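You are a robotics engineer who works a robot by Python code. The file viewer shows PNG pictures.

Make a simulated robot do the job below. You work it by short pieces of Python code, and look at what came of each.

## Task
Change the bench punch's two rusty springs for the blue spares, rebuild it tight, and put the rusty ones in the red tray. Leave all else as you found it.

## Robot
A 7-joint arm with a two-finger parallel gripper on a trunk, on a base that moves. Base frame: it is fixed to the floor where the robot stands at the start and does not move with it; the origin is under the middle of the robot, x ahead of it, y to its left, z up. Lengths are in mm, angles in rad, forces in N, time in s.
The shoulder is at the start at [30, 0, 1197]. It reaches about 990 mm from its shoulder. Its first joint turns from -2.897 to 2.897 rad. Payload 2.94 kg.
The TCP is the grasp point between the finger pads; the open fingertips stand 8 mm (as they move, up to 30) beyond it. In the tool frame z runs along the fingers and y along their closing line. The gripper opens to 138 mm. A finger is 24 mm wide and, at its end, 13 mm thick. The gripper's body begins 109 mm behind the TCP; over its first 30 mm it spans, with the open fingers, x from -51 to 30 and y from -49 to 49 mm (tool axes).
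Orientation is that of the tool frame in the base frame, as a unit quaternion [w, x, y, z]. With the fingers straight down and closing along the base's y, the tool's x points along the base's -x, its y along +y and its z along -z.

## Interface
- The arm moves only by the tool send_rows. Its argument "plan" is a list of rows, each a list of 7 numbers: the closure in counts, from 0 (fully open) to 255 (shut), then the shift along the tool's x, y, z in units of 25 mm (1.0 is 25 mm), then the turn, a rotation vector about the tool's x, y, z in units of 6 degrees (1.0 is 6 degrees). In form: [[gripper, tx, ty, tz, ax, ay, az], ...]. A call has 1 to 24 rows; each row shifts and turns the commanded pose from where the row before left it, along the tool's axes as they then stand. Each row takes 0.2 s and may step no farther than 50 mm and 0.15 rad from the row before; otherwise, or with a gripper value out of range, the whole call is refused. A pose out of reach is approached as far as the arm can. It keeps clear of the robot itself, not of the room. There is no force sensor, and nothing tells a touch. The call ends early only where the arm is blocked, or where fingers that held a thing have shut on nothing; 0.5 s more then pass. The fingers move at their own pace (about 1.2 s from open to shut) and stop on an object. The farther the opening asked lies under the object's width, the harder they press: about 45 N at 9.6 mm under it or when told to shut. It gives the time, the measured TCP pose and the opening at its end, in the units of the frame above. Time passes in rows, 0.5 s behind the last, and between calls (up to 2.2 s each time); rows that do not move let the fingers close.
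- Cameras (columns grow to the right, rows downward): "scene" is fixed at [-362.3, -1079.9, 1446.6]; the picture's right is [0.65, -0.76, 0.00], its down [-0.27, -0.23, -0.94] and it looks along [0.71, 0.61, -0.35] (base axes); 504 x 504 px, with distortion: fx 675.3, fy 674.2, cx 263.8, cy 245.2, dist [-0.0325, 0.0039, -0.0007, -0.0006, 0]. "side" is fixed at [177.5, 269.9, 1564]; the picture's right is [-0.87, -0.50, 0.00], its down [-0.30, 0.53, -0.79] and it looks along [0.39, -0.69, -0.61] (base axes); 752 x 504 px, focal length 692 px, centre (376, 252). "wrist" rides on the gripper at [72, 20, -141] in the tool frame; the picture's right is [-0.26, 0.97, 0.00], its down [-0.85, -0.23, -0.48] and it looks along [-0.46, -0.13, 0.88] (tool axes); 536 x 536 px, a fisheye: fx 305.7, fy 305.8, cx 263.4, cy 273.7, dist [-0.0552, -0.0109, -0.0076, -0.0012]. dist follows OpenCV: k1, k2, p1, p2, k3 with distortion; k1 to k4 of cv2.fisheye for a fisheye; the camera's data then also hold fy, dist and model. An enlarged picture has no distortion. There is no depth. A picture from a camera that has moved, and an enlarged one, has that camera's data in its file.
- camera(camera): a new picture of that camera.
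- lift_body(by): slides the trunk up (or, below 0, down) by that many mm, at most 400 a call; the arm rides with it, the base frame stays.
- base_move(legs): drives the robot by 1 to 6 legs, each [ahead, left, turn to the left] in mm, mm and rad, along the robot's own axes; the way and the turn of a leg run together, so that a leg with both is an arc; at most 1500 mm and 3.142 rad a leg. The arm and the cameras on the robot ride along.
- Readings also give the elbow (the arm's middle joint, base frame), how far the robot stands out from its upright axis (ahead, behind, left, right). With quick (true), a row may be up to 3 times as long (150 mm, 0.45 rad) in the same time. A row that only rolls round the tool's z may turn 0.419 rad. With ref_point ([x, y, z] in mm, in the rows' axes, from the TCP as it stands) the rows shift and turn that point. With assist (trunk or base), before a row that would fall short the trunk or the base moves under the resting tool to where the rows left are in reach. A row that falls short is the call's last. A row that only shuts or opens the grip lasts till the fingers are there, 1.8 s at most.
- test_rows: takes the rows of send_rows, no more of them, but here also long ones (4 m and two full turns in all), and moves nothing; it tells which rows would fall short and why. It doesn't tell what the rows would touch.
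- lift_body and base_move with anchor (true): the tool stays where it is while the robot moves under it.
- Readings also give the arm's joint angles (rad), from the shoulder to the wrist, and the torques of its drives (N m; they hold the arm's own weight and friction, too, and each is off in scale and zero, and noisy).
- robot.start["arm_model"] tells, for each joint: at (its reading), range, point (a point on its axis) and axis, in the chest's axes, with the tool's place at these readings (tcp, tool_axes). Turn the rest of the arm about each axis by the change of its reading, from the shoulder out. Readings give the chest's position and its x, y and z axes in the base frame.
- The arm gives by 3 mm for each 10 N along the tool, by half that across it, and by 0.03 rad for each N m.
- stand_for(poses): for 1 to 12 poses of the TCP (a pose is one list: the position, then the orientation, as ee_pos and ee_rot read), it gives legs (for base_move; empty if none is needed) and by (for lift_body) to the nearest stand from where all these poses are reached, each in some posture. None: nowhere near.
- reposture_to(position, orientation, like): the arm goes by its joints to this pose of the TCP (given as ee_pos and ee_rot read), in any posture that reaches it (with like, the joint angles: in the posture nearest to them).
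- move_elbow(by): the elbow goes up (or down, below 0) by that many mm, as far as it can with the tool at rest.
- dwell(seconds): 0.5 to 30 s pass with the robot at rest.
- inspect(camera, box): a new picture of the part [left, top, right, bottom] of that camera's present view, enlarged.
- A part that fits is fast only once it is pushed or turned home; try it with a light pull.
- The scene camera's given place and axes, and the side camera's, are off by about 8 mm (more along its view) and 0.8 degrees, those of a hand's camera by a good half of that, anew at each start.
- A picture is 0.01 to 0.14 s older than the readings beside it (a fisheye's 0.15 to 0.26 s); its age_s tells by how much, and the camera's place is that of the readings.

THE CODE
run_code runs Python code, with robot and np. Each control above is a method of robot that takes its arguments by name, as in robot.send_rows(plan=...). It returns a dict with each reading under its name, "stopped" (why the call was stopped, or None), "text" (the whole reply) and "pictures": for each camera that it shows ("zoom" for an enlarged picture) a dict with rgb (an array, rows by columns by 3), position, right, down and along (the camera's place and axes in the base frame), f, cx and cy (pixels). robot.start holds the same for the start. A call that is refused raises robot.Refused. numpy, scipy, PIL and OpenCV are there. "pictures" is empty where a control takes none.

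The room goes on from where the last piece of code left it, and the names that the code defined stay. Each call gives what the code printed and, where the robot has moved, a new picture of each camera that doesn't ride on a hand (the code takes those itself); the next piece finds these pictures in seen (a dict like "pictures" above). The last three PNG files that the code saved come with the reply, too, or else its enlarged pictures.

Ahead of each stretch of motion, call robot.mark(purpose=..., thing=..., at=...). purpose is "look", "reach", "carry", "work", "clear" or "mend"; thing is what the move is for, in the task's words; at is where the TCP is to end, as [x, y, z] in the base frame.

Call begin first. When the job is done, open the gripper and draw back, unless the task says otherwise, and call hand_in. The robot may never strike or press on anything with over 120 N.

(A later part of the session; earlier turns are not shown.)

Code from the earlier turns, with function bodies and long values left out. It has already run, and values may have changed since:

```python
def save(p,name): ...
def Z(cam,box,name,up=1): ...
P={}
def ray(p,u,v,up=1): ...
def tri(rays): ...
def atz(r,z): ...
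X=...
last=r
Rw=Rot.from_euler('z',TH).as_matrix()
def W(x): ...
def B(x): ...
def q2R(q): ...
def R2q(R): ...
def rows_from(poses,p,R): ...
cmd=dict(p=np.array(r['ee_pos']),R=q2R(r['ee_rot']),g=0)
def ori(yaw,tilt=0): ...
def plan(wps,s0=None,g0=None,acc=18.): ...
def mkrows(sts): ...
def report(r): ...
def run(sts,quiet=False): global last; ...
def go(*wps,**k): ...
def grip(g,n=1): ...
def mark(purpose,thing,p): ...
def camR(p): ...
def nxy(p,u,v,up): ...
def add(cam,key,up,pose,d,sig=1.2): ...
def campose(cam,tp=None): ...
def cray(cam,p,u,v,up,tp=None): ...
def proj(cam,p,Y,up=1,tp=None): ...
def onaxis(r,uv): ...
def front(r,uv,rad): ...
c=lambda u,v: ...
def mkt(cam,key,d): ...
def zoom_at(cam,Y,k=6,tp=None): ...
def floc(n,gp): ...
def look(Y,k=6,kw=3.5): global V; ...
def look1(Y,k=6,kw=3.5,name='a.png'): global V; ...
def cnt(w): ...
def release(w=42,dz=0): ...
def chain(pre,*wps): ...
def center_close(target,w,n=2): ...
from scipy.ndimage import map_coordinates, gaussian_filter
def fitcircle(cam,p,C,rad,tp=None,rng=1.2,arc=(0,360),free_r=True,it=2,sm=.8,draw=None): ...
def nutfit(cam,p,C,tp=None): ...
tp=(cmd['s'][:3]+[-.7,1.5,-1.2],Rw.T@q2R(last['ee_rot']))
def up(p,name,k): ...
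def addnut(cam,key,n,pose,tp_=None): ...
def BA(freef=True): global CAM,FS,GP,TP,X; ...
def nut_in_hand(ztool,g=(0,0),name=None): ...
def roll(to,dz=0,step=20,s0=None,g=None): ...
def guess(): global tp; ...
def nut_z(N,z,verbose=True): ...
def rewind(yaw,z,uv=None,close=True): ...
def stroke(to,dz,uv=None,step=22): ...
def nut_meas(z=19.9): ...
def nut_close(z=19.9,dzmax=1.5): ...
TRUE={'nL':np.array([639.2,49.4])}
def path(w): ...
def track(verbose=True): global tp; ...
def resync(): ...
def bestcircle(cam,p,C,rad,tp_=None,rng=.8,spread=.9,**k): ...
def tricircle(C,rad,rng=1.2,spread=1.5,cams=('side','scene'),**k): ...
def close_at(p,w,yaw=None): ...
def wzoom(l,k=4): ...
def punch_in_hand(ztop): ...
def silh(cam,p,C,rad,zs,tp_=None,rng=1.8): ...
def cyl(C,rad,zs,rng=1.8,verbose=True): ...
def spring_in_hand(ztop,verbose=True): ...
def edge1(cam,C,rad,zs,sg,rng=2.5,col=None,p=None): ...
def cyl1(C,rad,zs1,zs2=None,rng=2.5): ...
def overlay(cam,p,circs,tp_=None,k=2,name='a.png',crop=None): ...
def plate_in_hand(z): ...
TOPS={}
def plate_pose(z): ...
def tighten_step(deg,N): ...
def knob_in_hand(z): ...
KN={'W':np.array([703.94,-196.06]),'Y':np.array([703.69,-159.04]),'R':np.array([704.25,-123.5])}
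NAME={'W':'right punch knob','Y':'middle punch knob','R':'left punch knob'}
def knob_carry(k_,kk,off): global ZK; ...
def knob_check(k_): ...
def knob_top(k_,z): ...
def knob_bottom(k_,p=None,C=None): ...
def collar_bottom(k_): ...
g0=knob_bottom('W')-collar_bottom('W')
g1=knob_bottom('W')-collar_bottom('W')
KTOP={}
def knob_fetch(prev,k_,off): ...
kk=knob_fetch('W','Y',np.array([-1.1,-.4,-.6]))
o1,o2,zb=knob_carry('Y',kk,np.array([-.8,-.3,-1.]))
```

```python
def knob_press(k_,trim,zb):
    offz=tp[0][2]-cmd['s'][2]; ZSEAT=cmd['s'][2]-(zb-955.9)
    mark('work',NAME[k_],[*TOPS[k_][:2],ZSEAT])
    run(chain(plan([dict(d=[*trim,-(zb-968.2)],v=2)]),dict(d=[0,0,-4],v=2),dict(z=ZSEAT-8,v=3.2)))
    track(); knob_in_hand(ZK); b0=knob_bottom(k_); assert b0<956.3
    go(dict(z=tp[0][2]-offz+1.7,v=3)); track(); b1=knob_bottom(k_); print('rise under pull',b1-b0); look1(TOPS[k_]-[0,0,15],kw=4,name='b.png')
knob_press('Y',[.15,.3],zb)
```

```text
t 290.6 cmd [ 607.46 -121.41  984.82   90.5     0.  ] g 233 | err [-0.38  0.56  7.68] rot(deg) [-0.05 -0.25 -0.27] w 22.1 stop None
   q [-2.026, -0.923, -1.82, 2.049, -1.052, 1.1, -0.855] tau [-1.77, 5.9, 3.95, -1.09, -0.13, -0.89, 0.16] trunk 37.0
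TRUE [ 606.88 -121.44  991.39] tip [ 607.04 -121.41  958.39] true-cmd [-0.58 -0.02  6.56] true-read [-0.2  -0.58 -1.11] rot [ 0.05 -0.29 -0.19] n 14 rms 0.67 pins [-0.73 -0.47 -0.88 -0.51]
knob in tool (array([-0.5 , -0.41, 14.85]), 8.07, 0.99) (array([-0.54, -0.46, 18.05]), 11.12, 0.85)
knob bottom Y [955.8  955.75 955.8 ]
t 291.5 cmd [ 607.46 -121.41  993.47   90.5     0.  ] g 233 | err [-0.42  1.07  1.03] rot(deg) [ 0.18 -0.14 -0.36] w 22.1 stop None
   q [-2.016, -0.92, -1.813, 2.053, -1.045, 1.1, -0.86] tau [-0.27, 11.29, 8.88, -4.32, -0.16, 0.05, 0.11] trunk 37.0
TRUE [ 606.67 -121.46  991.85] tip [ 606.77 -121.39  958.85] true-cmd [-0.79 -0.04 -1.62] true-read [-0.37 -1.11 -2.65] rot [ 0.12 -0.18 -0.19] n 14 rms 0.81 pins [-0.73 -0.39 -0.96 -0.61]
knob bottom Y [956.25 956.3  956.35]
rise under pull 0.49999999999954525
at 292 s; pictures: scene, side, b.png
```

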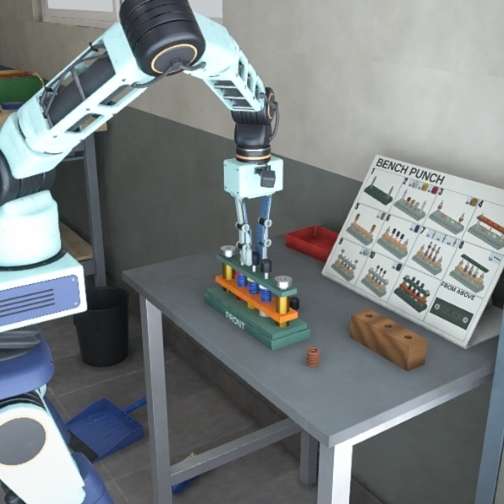

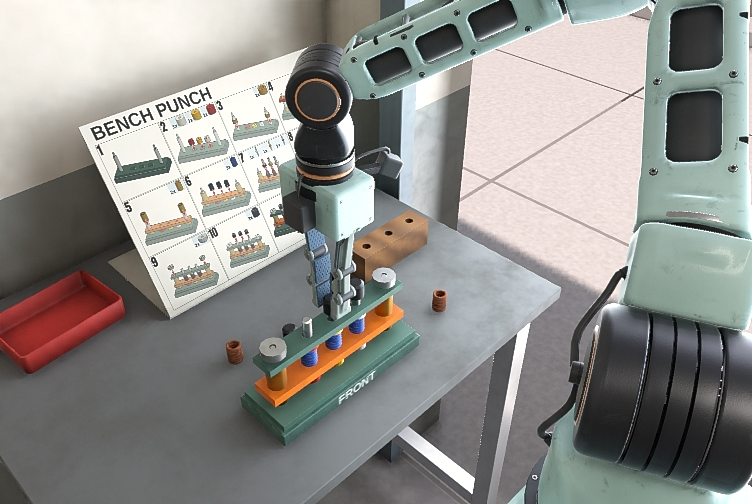

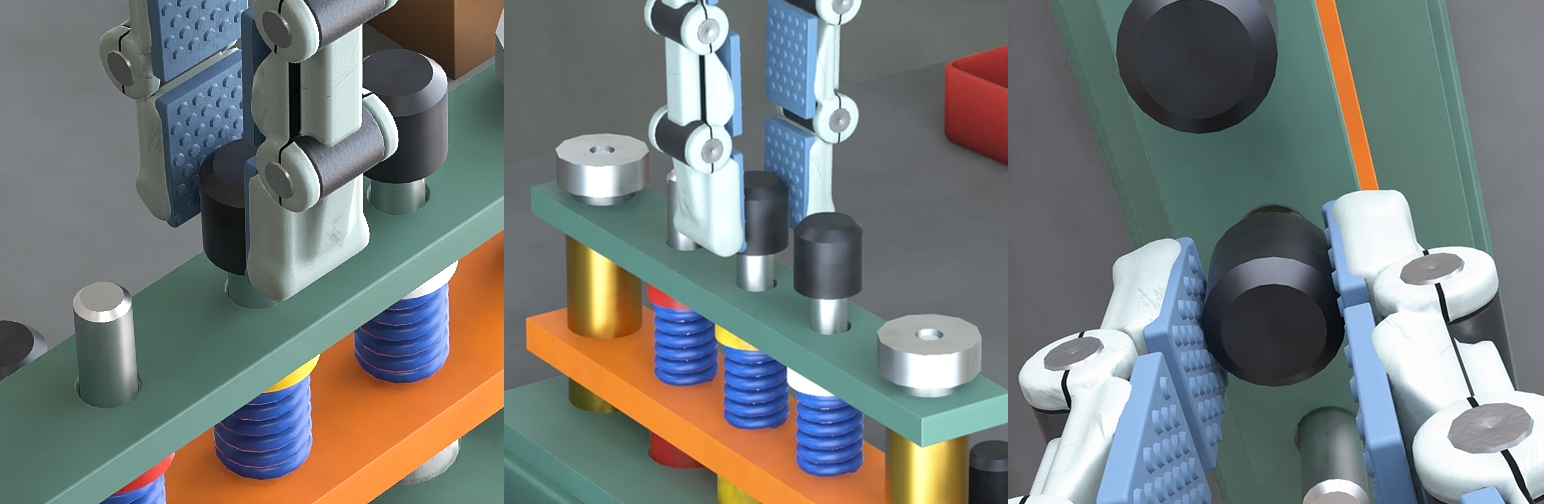

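```python
def collar_bottom(k_,p=None):
    p=zoom_at('scene',np.r_[TOPS[k_][:2],935]) if p is None else p; o=CAM['scene'][0]; C=TOPS[k_][:2]; d=(C-o[:2])/np.linalg.norm(C-o[:2]); n=np.array([-d[1],d[0]])
    g=gaussian_filter(p['rgb'][...,0].astype(float),.6); zs=np.arange(920,926.5,.05); out=[]
    for l in(0,2,4,6,8):
        xy=C+n*l-d*np.sqrt(13.05**2-l*l); uv=proj('scene',p,np.c_[np.tile(xy,(len(zs),1)),zs]); pr=map_coordinates(g,[uv[:,1],uv[:,0]],order=3)
        out.append(zs[gaussian_filter(np.gradient(pr),3).argmax()])
    print('collar bottom',k_,np.array(out)); return np.median(out)
collar_bottom('Y'); collar_bottom('Y',P['c_open']); collar_bottom('Y',P['c_pl']); collar_bottom('Y',P['c1']); collar_bottom('W'); collar_bottom('R')
up(zoom_at('scene',np.r_[TOPS['Y'][:2],940]),'a.png',2.4)
```

```text
collar bottom Y [924.05 924.   923.95 924.   923.95]
collar bottom Y [923.6  923.6  923.6  923.55 923.55]
collar bottom Y [923.6  923.65 923.5  923.55 923.55]
collar bottom Y [923.75 923.75 923.55 923.7  923.7 ]
collar bottom W [923.55 923.5  923.45 923.45 923.4 ]
collar bottom R [922.95 922.7  923.35 923.45 923.35]
at 292 s; pictures: a.png
```

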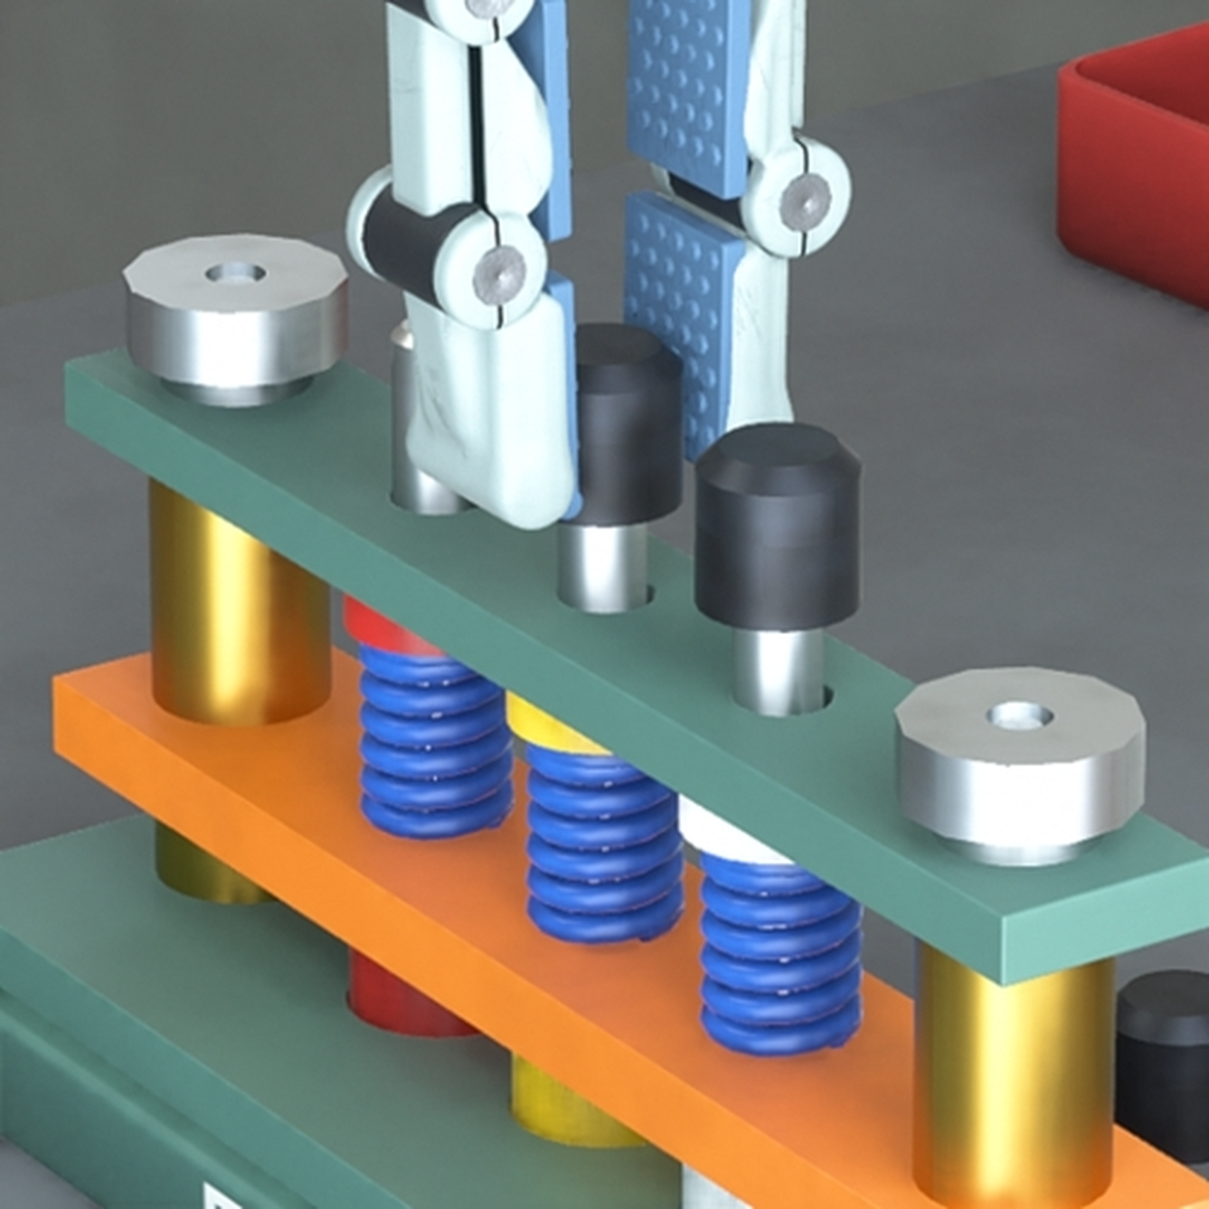

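```python
kk=knob_fetch('Y','R',np.array([-.6,-.4,0]))
h=tricircle(TOPS['R'],4.47,spread=.7,rng=.7); print(h); TOPS['R']=h[0][0]
o1,o2,zb=knob_carry('R',kk,np.array([-.8,-.3,-.4]))
```

```text
t 294.3 cmd [ 704.85 -123.1   871.5    90.5     0.  ] g 185 | err [ 0.18 -0.07  0.5 ] rot(deg) [ 0.18 -0.14 -0.36] w 38.2 stop None
   q [-2.313, -1.211, -2.077, 1.696, -1.227, 1.051, -0.895] tau [-0.21, 16.4, 9.26, -2.56, -0.14, -0.22, 0.14] trunk 37.0
TRUE [ 704.45 -123.36  871.78] tip [ 704.6  -123.17  838.78] true-cmd [-0.4  -0.26  0.28] true-read [-0.59 -0.19 -0.22] rot [ 0.33 -0.26 -0.12] n 12 rms 1.21 pins [-0.15  0.71 -0.5   0.56]
knob top ((array([ 606.37, -122.37,  977.8 ]), [0.0, 0.0]), [(7.95, 1.0), (7.99, 0.72)])
knob bottom Y [955.65 955.6  955.65]
knob in tool (array([ 0.86,  0.1 , 14.48]), 7.84, 1.0) (array([ 0.78,  0.07, 17.68]), 10.81, 1.0)
((array([606.2 , -80.37, 967.62]), [0.05, 0.05]), [(4.48, 0.96), (4.53, 0.74)])
t 295.5 cmd [ 704.56 -123.96  871.5    90.5     0.  ] g 233 | err [ 0.91 -1.16  0.4 ] rot(deg) [ 0.18 -0.14 -0.36] w 21.9 stop None
   q [-2.309, -1.211, -2.077, 1.696, -1.227, 1.049, -0.899] tau [-0.71, 15.85, 8.88, -2.75, -0.13, -0.14, 0.06] trunk 37.0
t 298.2 cmd [ 607.    -80.07 1006.28   90.5     0.  ] g 233 | err [-0.66  0.68  1.32] rot(deg) [ 0.18 -0.14 -0.36] w 21.9 stop None
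   q [-2.098, -0.88, -1.798, 2.058, -1.002, 1.098, -0.784] tau [-0.77, 10.52, 8.26, -4.75, -0.18, -0.2, 0.02] trunk 37.0
TRUE [ 606.73  -80.33 1006.2 ] tip [606.85 -80.19 973.2 ] true-cmd [-0.28 -0.26 -0.08] true-read [ 0.39 -0.94 -1.4 ] rot [ 0.24 -0.21 -0.25] n 14 rms 0.62 pins [-0.89 -0.61 -0.85 -0.75]
knob in tool (array([-1.8 , -0.4 , 14.48]), 8.04, 1.01) (array([-1.85, -0.45, 17.68]), 11.07, 0.83)
bottom by wrist [607.25 -78.37 970.03] off [1.05 2.   2.41]
ref (array([ 606.95, -122.12,  977.8 ]), 7.97, 0.99) bias [0.58 0.24] => off [0.47 1.76]
one-sided offset [0.04 1.1 ] lat 0.9 0.55
at 298 s; pictures: scene, side, a.png
```

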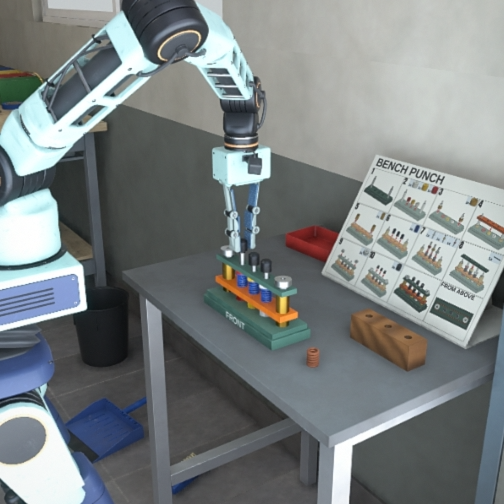

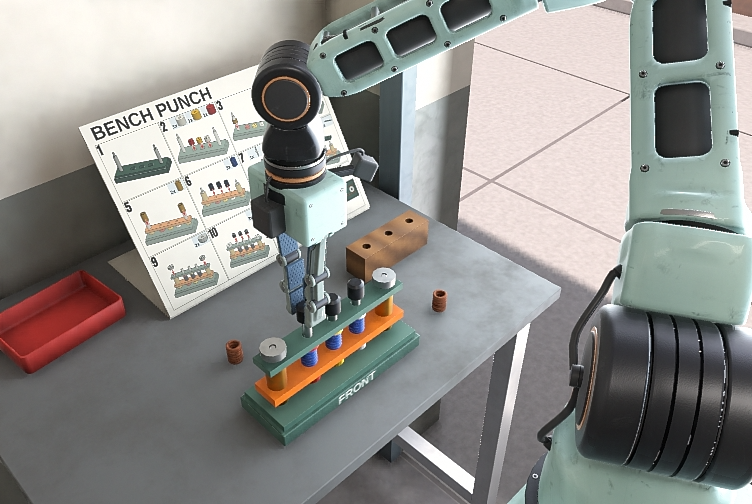

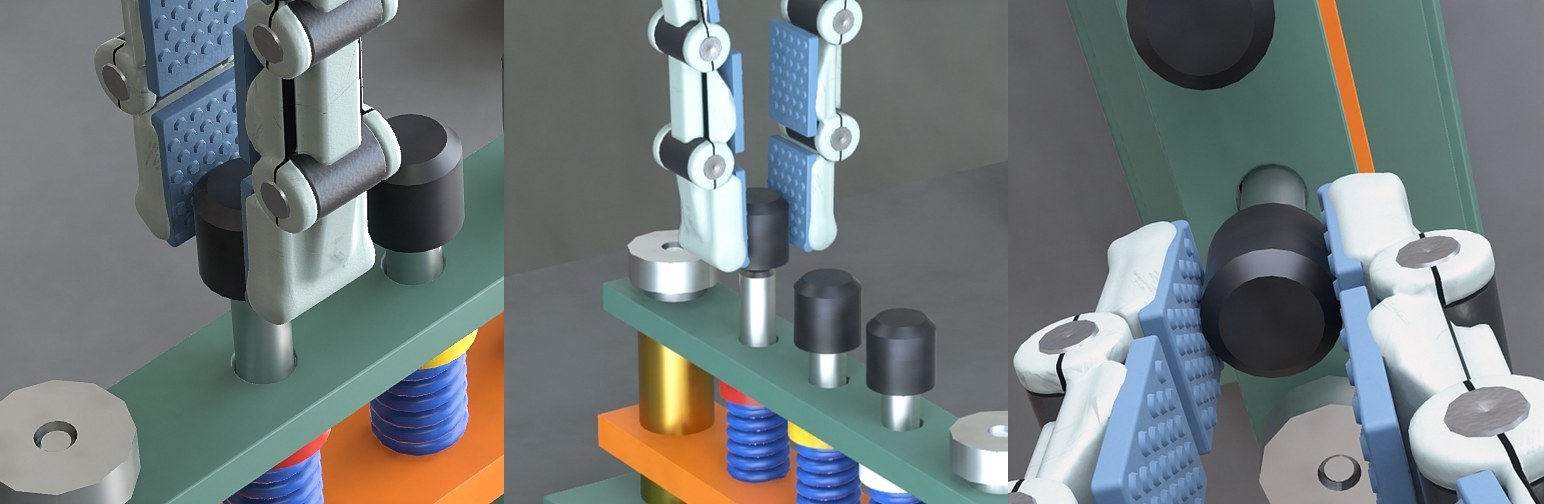

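```python
c0=collar_bottom('R')
knob_press('R',[-.15,-1.2],zb+.4); collar_bottom('R');
up(zoom_at('scene',np.r_[TOPS['Y'][:2],940]),'a.png',2)
```

```text
collar bottom R [922.95 922.7  923.35 923.45 923.4 ]
t 300.4 cmd [606.85 -81.27 983.75  90.5    0.  ] g 233 | err [0.06 1.31 8.25] rot(deg) [ 0.04 -0.32 -0.11] w 21.9 stop None
   q [-2.117, -0.901, -1.834, 2.065, -1.037, 1.072, -0.768] tau [-0.37, 6.06, 3.18, -0.88, -0.31, -0.52, 0.03] trunk 37.0
TRUE [606.57 -81.15 991.22] tip [606.76 -81.06 958.22] true-cmd [-0.29  0.12  7.47] true-read [-0.35 -1.19 -0.78] rot [ 0.16 -0.34 -0.07] n 14 rms 0.85 pins [-0.82 -0.59 -0.84 -0.62]
knob in tool (array([-1.8 , -0.4 , 14.48]), 8.04, 0.99) (array([-1.85, -0.45, 17.68]), 11.07, 0.85)
knob bottom R [955.85 955.9  955.95]
t 301.4 cmd [606.85 -81.27 993.    90.5    0.  ] g 233 | err [ 0.15  1.34 -0.7 ] rot(deg) [ 0.02 -0.16 -0.36] w 21.9 stop None
   q [-2.114, -0.897, -1.829, 2.066, -1.031, 1.075, -0.77] tau [-0.04, 11.43, 8.73, -5.03, 0.09, -0.01, -0.02] trunk 37.0
TRUE [606.67 -81.26 991.31] tip [606.8  -81.13 958.31] true-cmd [-0.18  0.01 -1.69] true-read [-0.34 -1.33 -0.99] rot [ 0.23 -0.21 -0.16] n 14 rms 0.85 pins [-0.92 -0.61 -0.87 -0.69]
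knob bottom R [955.9  955.9  955.95]
rise under pull 0.0
collar bottom R [923.   922.65 923.5  923.5  923.45]
at 301 s; pictures: scene, side, b.png, a.png
```

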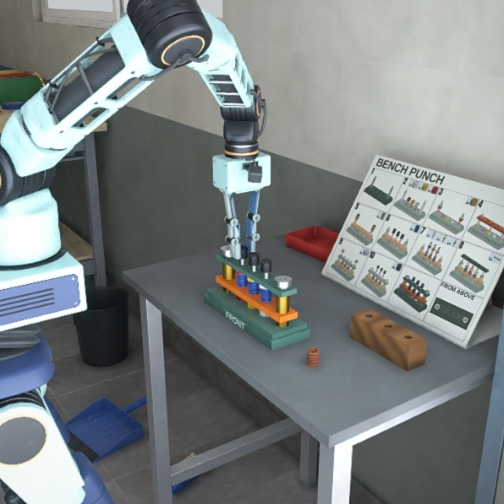

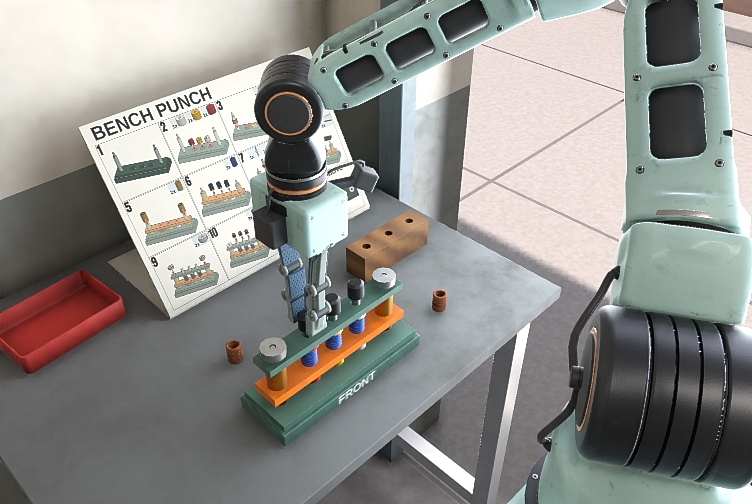

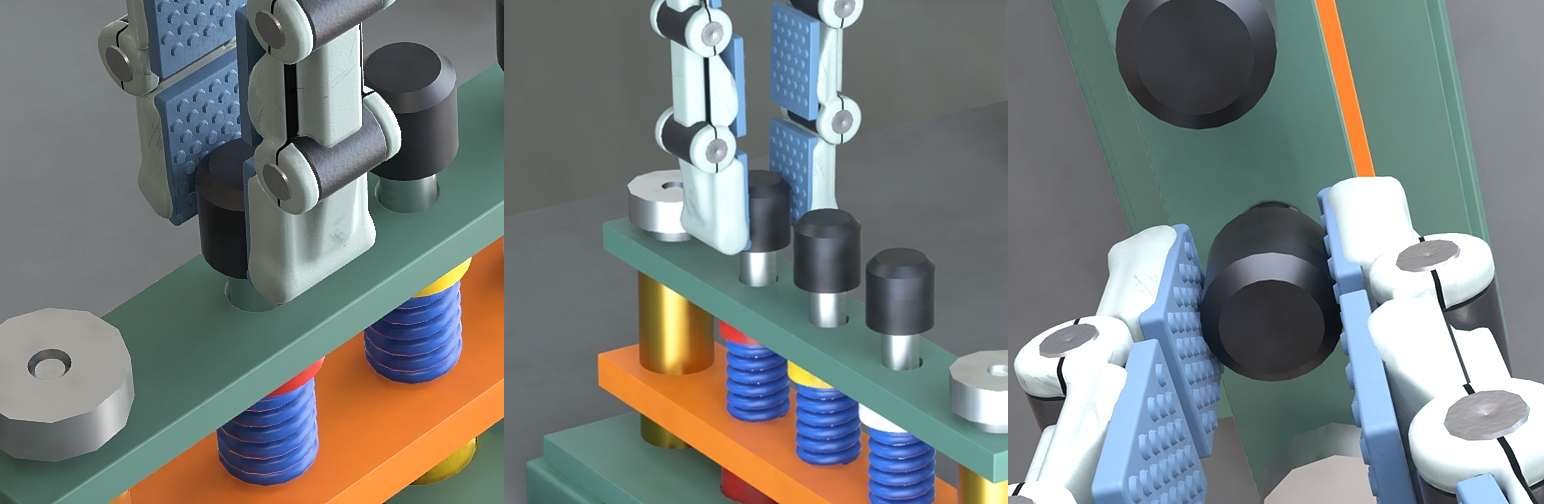

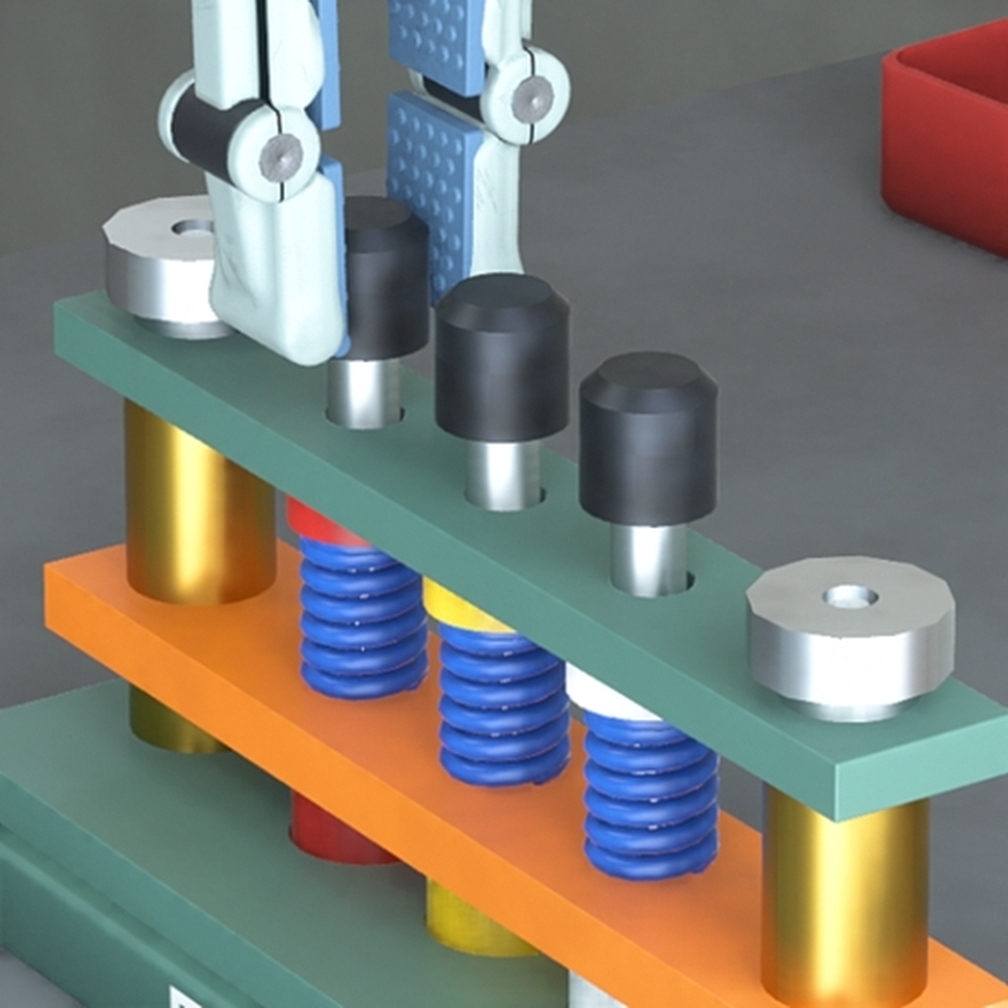

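```python
TILT=23.
def tcp_for(uv,z,yaw): return np.r_[uv[:2],z]-21.6*(Rw.T@ori(yaw,TILT))[:,2]
rW=cyl(TRUE['rW'],10.65,(840,862))
pz=zoom_at('side',np.r_[TRUE['rR'],860]); c_=bestcircle('side',pz,[725.5,-41.5,863],6.6); print(c_); rR=np.array([725.4,-41.5])
g1=tcp_for(rR,856,80); zt=(Rw.T@ori(80,TILT))[:,2]
sts=chain(release(38),dict(z=1003,v=20),dict(z=1030,r=15),dict(p=[g1[0]-10,g1[1]-30,1005],yaw=84,tilt=12,r=45),dict(p=g1-35*zt,yaw=80,tilt=TILT,r=10),dict(p=g1+[.4,.3,0],v=16))
t1=tcp_for([946,130],858.3,13)
def to_tray(t,s0=None,g0=None,via=()):
    return plan([dict(d=[0,0,30],v=22,r=12),*via,dict(p=t+[-12,-3,62],yaw=13,r=25),dict(p=t+[0,0,10],v=30),dict(p=t,v=6)],s0=s0,g0=g0)
via1=[dict(p=[790,45,950],yaw=40,r=50)]
s2=to_tray(t1,sts[-1][0],229,via1)
print(len(sts),len(s2),robot.test_rows(plan=mkrows(sts[1::2]+s2[::2]+s2[-1:]))['text'])
mark('reach','rusty spring',g1); run(sts)
tp=(W(last['ee_pos'])+[-.4,-.4,-.8],Rw.T@q2R(last['ee_rot'])); look1(np.r_[rR,855],kw=4)
KTOP['R']=knob_top('R',977.6)
```

```text
cyl (840, 862) [ 595.48 -326.47] lat [0.15 0.28] r [10.65 10.68]
(array([726.04, -42.24, 863.  ]), 6.78, 0.62)
11 15 would fall short: row 11, 12, 13, 14 (row 11: joint 1, 2 at its end (1 is at the shoulder); short by 8.0 mm and 0.017 rad; another posture of the arm reaches the last pose; with assist the robot looks for a place from which the rows are in reach)
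t 304.3 cmd [724.33 -49.51 875.88  80.    23.  ] g 185 | err [1.13 0.43 1.62] rot(deg) [ 0.26 -0.3  -0.24] w 38.1 stop None
   q [-2.258, -1.272, -2.068, 1.662, -0.894, 0.806, -1.002] tau [-0.24, 15.38, 10.12, -2.18, 0.36, -0.61, 0.09] trunk 37.0
knob top ((array([606.16, -80.33, 977.79]), [0.01, 0.01]), [(7.95, 0.97), (7.97, 0.61)])
at 304 s; pictures: scene, side, a.png
```

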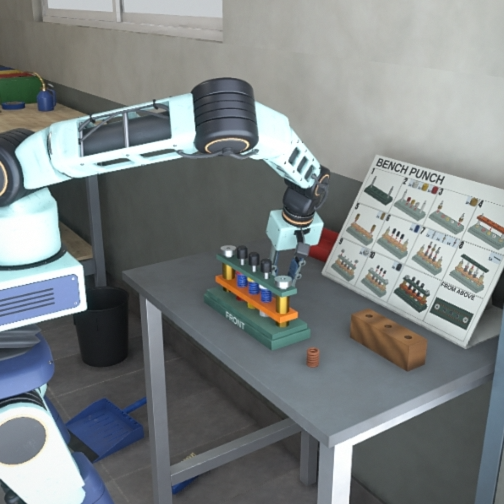

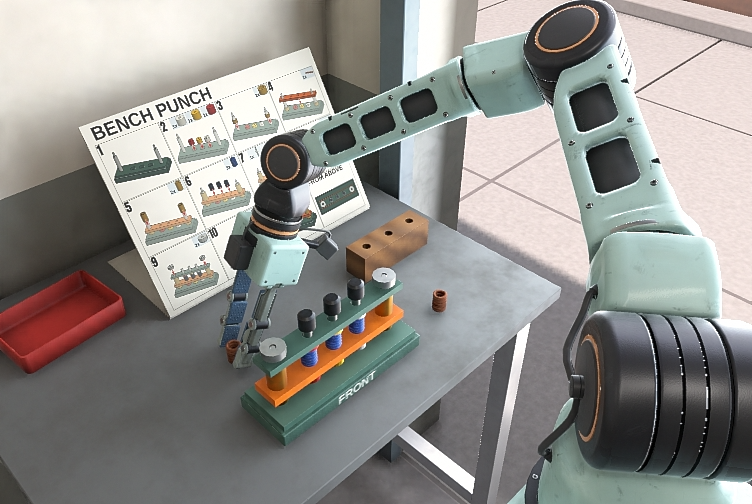

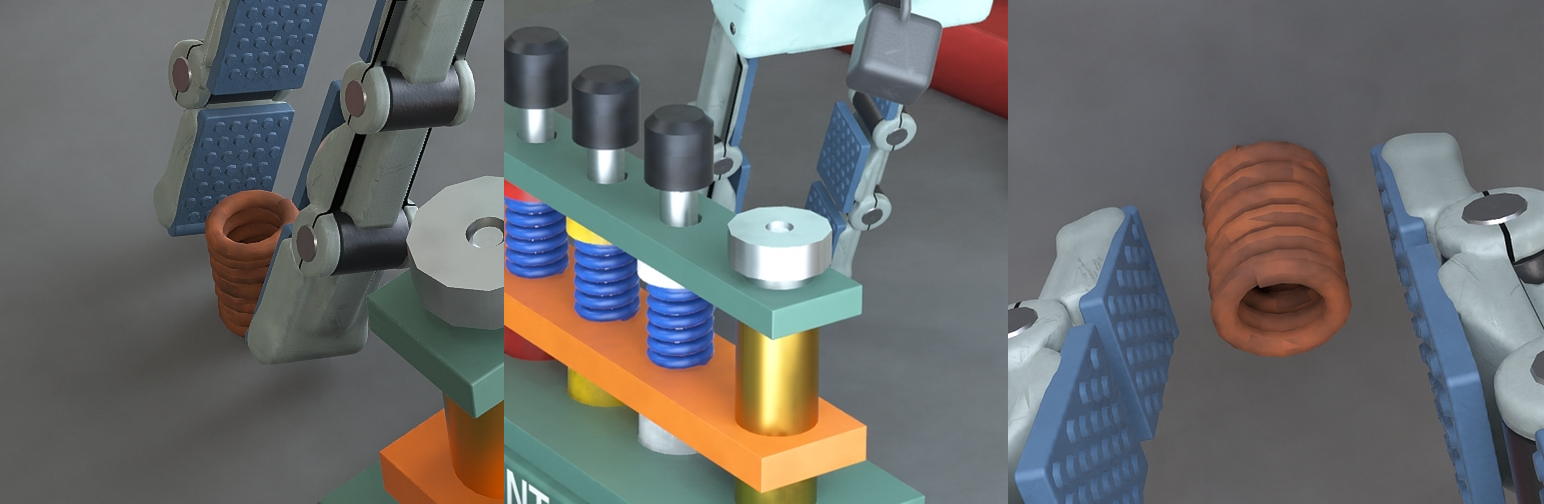

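```python
def to_tray(uv,yaw,s0=None,g0=None,via=(),z=858.3):
    t=tcp_for(uv,z,yaw)
    return plan([dict(d=[0,0,30],v=22,r=12),*via,dict(p=t+[-10,-5,60],yaw=yaw,r=25),dict(p=t+[0,0,10],v=30),dict(p=t,v=6)],s0=s0,g0=g0),t
for uv in([948,68],[945,100],[943,112]):
    for yaw in(15,30,40,50):
        s2,t=to_tray(uv,yaw,via=[dict(p=[810,40,940],yaw=(80+yaw)/2,r=50)])
        print(uv,yaw,len(s2),robot.test_rows(plan=mkrows(s2))['text'][:130])
```

```text
[948, 68] 15 14 every row is in reach
[948, 68] 30 13 every row is in reach
[948, 68] 40 12 every row is in reach
[948, 68] 50 12 would fall short: row 10 (row 10: joint 1, 2 at its end (1 is at the shoulder); short by 9.0 mm and 0.0 rad; another posture of th
[945, 100] 15 14 would fall short: row 12 (row 12: joint 1, 2 at its end (1 is at the shoulder); short by 19.0 mm and 0.0 rad; another posture of t
[945, 100] 30 13 would fall short: row 11 (row 11: joint 1, 2 at its end (1 is at the shoulder); short by 9.0 mm and 0.0 rad; another posture of th
[945, 100] 40 12 would fall short: row 10 (row 10: joint 1, 2 at its end (1 is at the shoulder); short by 15.0 mm and 0.0 rad; another posture of t
[945, 100] 50 12 would fall short: row 9, 10 (row 9: joint 1, 2 at its end (1 is at the shoulder); short by 9.0 mm and 0.0 rad; another posture of 
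[943, 112] 15 14 would fall short: row 11, 12 (row 11: joint 1, 2 at its end (1 is at the shoulder); short by 10.0 mm and 0.017 rad; another postur
[943, 112] 30 13 would fall short: row 10, 11 (row 10: joint 1, 2 at its end (1 is at the shoulder); short by 4.0 mm and 0.0 rad; another posture o
[943, 112] 40 12 would fall short: row 10 (row 10: joint 1, 2 at its end (1 is at the shoulder); short by 19.0 mm and 0.0 rad; another posture of t
[943, 112] 50 12 would fall short: row 9, 10 (row 9: joint 1, 2 at its end (1 is at the shoulder); short by 14.0 mm and 0.0 rad; another posture of
at 304 s; pictures: scene, side
```

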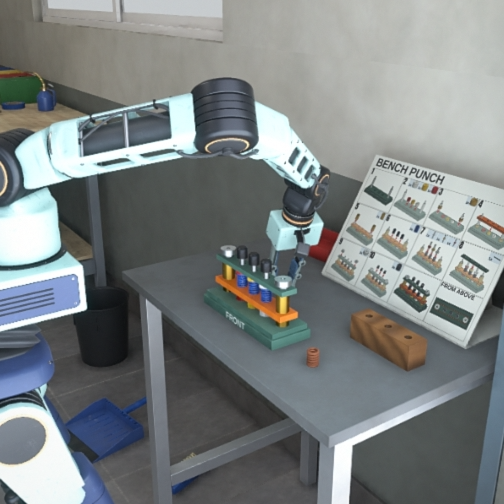

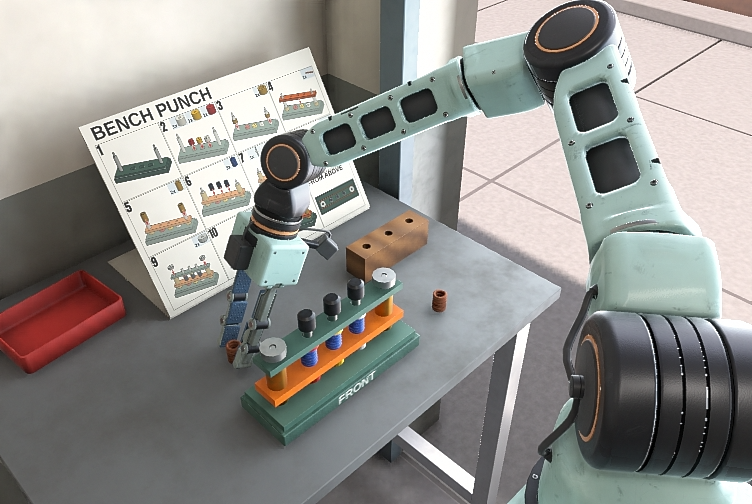

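```python
grip(cnt(14))
s2,t=to_tray([946,68],15,via=[dict(p=[810,40,940],yaw=47,r=50)],z=859)
print(robot.test_rows(plan=mkrows(s2))['text'])
mark('carry','rusty spring',t); run(s2)
tp=(W(last['ee_pos'])+[-.4,-.4,-.8],Rw.T@q2R(last['ee_rot'])); look(np.array([946,68,855.]),k=5,kw=3)
```

```text
t 305.1 cmd [724.33 -49.51 875.88  80.    23.  ] g 229 | err [1.03 0.4  1.42] rot(deg) [ 0.26 -0.3  -0.24] w 21.6 stop None
   q [-2.257, -1.274, -2.068, 1.662, -0.894, 0.805, -1.002] tau [-0.52, 15.36, 10.1, -2.77, 0.37, -0.52, 0.05] trunk 37.0
every row is in reach
t 308.3 cmd [937.85  65.82 878.88  15.    23.  ] g 229 | err [ 1.28 -1.39  3.32] rot(deg) [-0.3  -0.27 -0.29] w 21.6 stop None
   q [-2.862, -1.442, -2.047, 0.995, -1.375, 0.883, 0.456] tau [-0.15, 21.1, 8.18, -2.87, -0.29, -0.74, 0.07] trunk 37.0
at 308 s; pictures: scene, side, a.png, b.png, c.png
```

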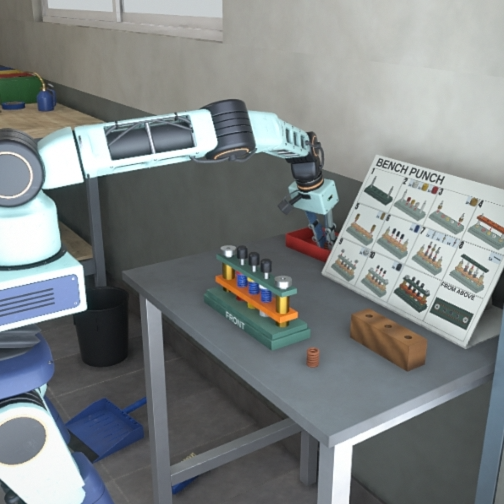

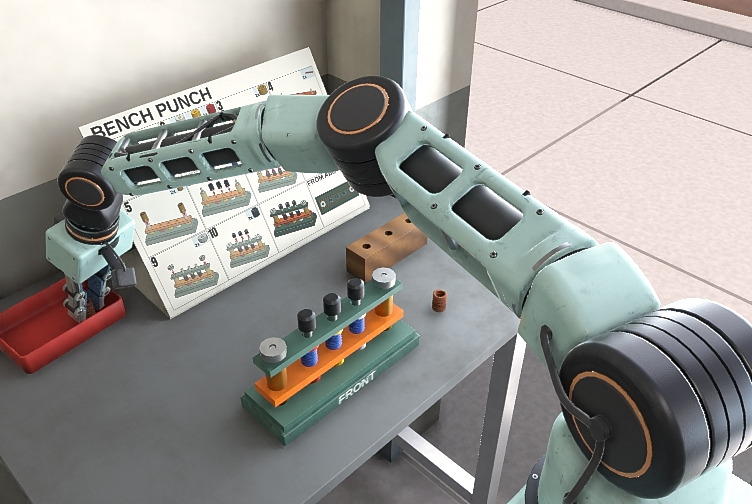

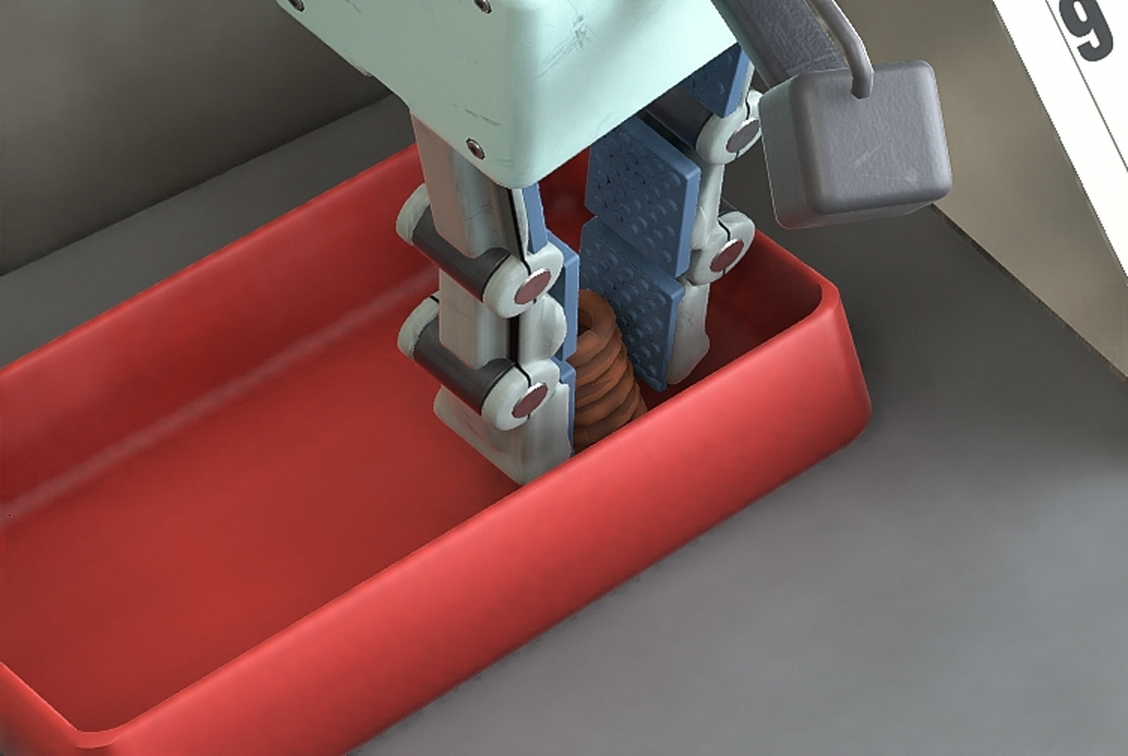

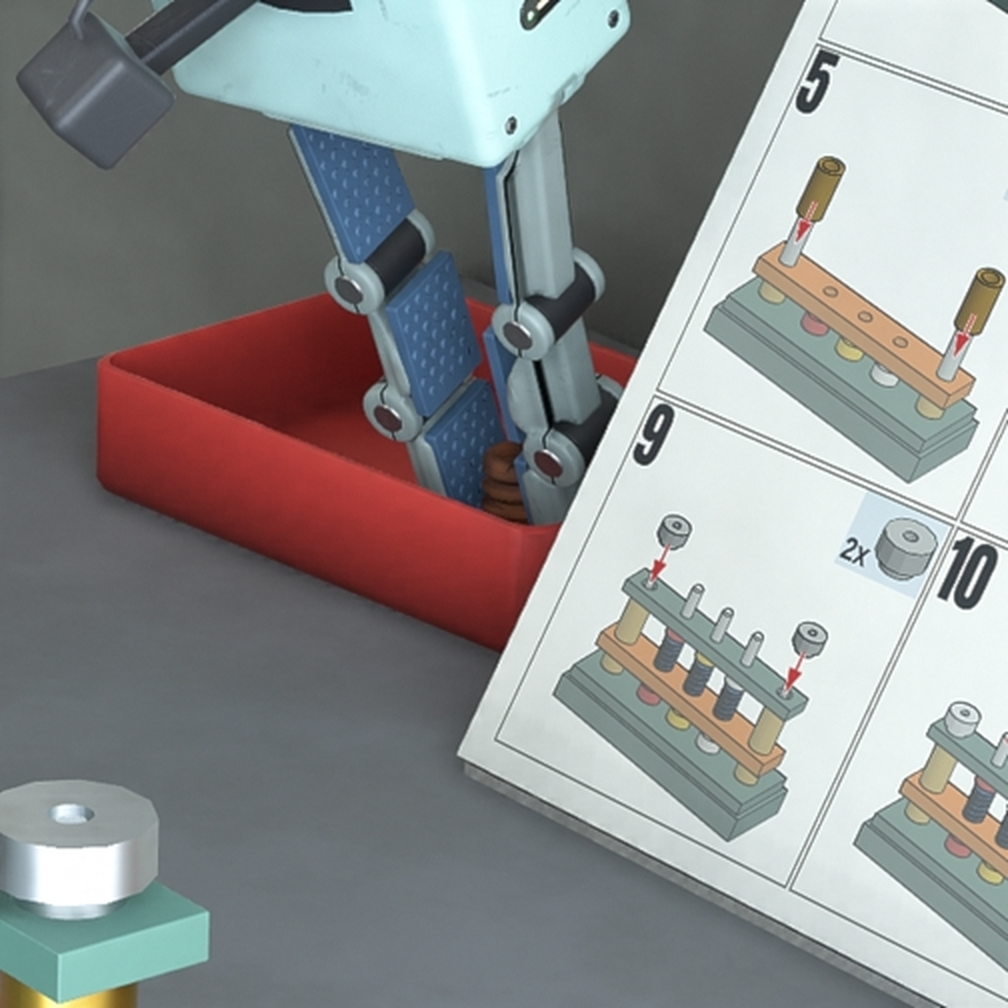

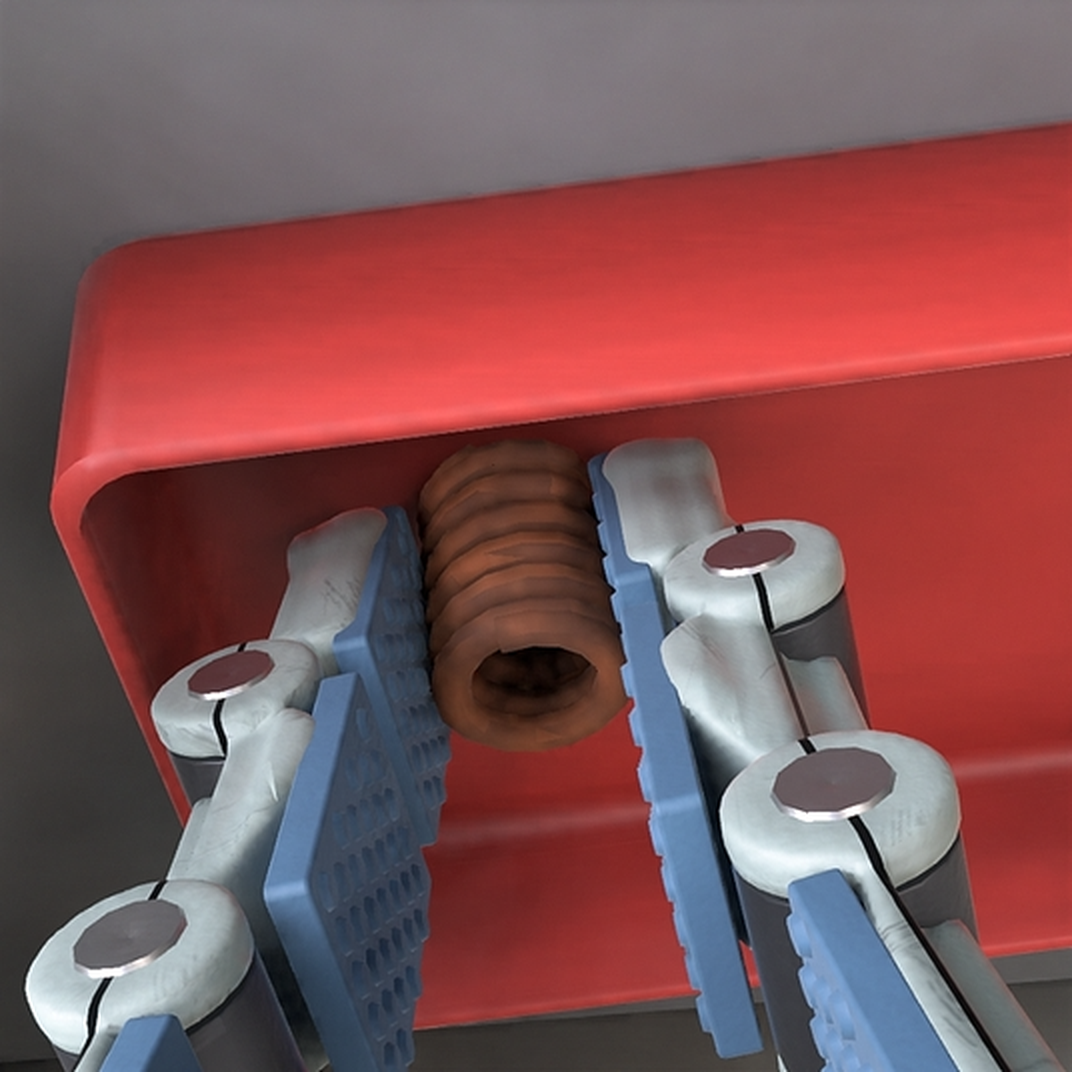

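```python
TILT=35.
g2=tcp_for(rW,855.5,50); zt=(Rw.T@ori(50,TILT))[:,2]
sts=chain(release(31,-2),dict(d=[-14,-4,48],v=22,r=15),dict(p=[800,20,985],yaw=22,r=60),dict(p=[720,-230,1045],yaw=40,tilt=28,r=80),dict(p=g2-150*zt+[25,10,20],yaw=50,tilt=TILT,r=50),dict(p=g2-30*zt,r=10),dict(p=g2+[.3,.4,0],v=16))
print(len(sts),robot.test_rows(plan=mkrows(sts))['text'])
for uv in([942,116],[940,110]):
  for yaw in(15,25):
    s2,t=to_tray(uv,yaw,sts[-1][0],229,via=[dict(p=[640,-315,1020],r=60),dict(p=[740,-170,1045],yaw=45,r=80),dict(p=[825,60,960],yaw=30,r=60)],z=857)
    print(uv,yaw,len(s2),robot.test_rows(plan=mkrows(sts[3::3]+s2[:-5:2]+s2[-5:]))['text'][:150])
# clearance of hand and camera to the punch along both ways
pts=np.array([[x,y,z] for x in(-13,13) for y in(-38,38) for z in(33,0,-50)]+[[x,y,z] for x in(-51,30) for y in(-49,49) for z in(-109,-170)]+[[x,y,z] for x in(60,115) for y in(0,45) for z in(-130,-180)],float)
def clear(sts):
    m=1e9
    for s,g in sts:
        Y=s[:3]+pts@(Rw.T@ori(s[3],s[4])).T; lo=np.array([585,-240,835]);hi=np.array([628,-5,978]); m=min(m,np.linalg.norm(np.maximum(np.maximum(lo-Y,Y-hi),0),axis=1).min())
    return m
print(clear(sts),clear(s2))
```

```text
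Traceback (most recent call last):
  File "code90", line 4, in <module>
    print(len(sts),robot.test_rows(plan=mkrows(sts))['text'])
                   ~~~~~~~~~~~~~~~^^^^^^^^^^^^^^^^^^
Refused: the rows must be a list of 1 to 24 entries
at 308 s; pictures: none, as the robot has not moved
```

```python
sts=chain(release(31,-2),dict(d=[-14,-4,48],v=30,r=15),dict(p=[800,20,985],yaw=22,r=60,v=48),dict(p=[720,-230,1030],yaw=42,tilt=28,r=80,v=48),dict(p=g2-100*zt+[20,0,20],yaw=50,tilt=TILT,r=50,v=48),dict(p=g2-20*zt,r=10),dict(p=g2+[.3,.4,0],v=16))
print(len(sts),robot.test_rows(plan=mkrows(sts[-24:]))['text'])
for uv in([942,116],[940,110]):
  for yaw in(15,25):
    s2,t=to_tray(uv,yaw,sts[-1][0],229,via=[dict(p=[665,-305,1010],r=60,v=48),dict(p=[745,-170,1035],yaw=45,r=80,v=48),dict(p=[825,60,960],yaw=30,r=60,v=48)],z=857)
    print(uv,yaw,len(s2),robot.test_rows(plan=mkrows(sts[3::3]+s2[:-5:2]+s2[-5:]))['text'][:150])
pts=np.array([[x,y,z] for x in(-13,13) for y in(-38,38) for z in(45,0,-50)]+[[x,y,z] for x in(-51,30) for y in(-49,49) for z in(-109,-170)]+[[x,y,z] for x in(60,115) for y in(0,45) for z in(-130,-180)],float)
def clear(sts):
    m=1e9
    for s,g in sts:
        Y=s[:3]+pts@(Rw.T@ori(s[3],s[4])).T; lo=np.array([585,-240,835]);hi=np.array([628,-5,978]); m=min(m,np.linalg.norm(np.maximum(np.maximum(lo-Y,Y-hi),0),axis=1).min())
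    return m
print(clear(sts),clear(s2))
```

```text
22 every row is in reach
[942, 116] 15 20 every row is in reach
[942, 116] 25 20 every row is in reach
[940, 110] 15 20 every row is in reach
[940, 110] 25 20 every row is in reach
21.759467636670642 24.675833799139404
at 308 s; pictures: scene, side
```

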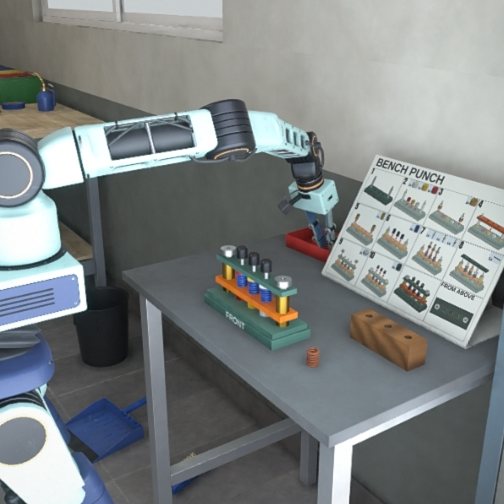

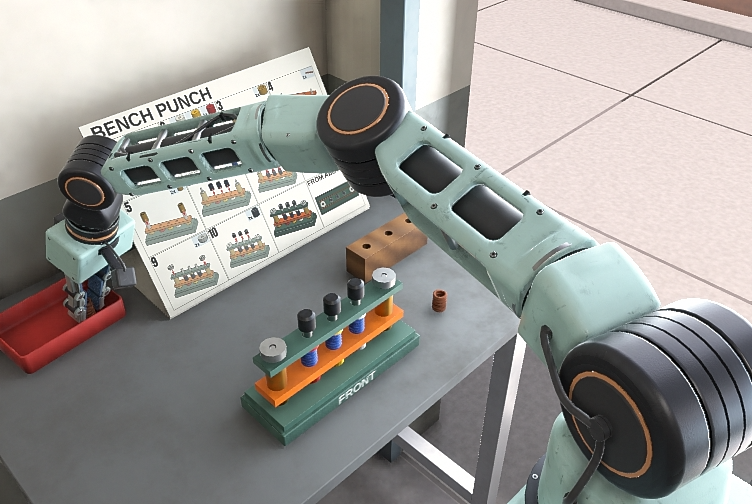

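```python
def box(xs,ys,zs,n=5): return [[x,y,z] for x in np.linspace(*xs,n) for y in np.linspace(*ys,n) for z in np.linspace(*zs,n)]
pts=np.array(box((-13,13),(-38,38),(-110,45))+box((-51,30),(-49,49),(-170,-109))+box((30,115),(0,45),(-180,-130)))
sts=chain(release(31,-2),dict(d=[-14,-4,48],v=30,r=15),dict(p=[825,20,1000],yaw=24,r=60,v=48),dict(p=[735,-240,1045],yaw=46,tilt=27,r=80,v=48),dict(p=g2-100*zt+[20,0,20],yaw=50,tilt=TILT,r=50,v=48,g=cnt(38)),dict(p=g2-20*zt,r=10),dict(p=g2+[.3,.4,0],v=16))
print(len(sts),clear(sts),robot.test_rows(plan=mkrows(sts))['text']); assert clear(sts)>30
mark('reach','second rusty spring',g2); run(sts)
tp=(W(last['ee_pos'])+[-.4,-.4,-.8],Rw.T@q2R(last['ee_rot'])); look1(np.r_[rW,855],kw=4)
up(zoom_at('side',np.array([955,100,850.]),4),'b.png',1.2)
```

```text
22 30.392878440145754 every row is in reach
t 313.2 cmd [ 587.82 -335.56  873.19   50.     35.  ] g 185 | err [-1.53 -0.23  0.41] rot(deg) [ 0.04 -0.37 -0.17] w 37.7 stop None
   q [-1.475, -1.307, -2.094, 1.77, -0.656, 0.738, -1.374] tau [-0.5, 14.76, 9.8, -1.39, 0.57, -0.43, 0.12] trunk 37.0
at 313 s; pictures: scene, side, a.png, b.png
```

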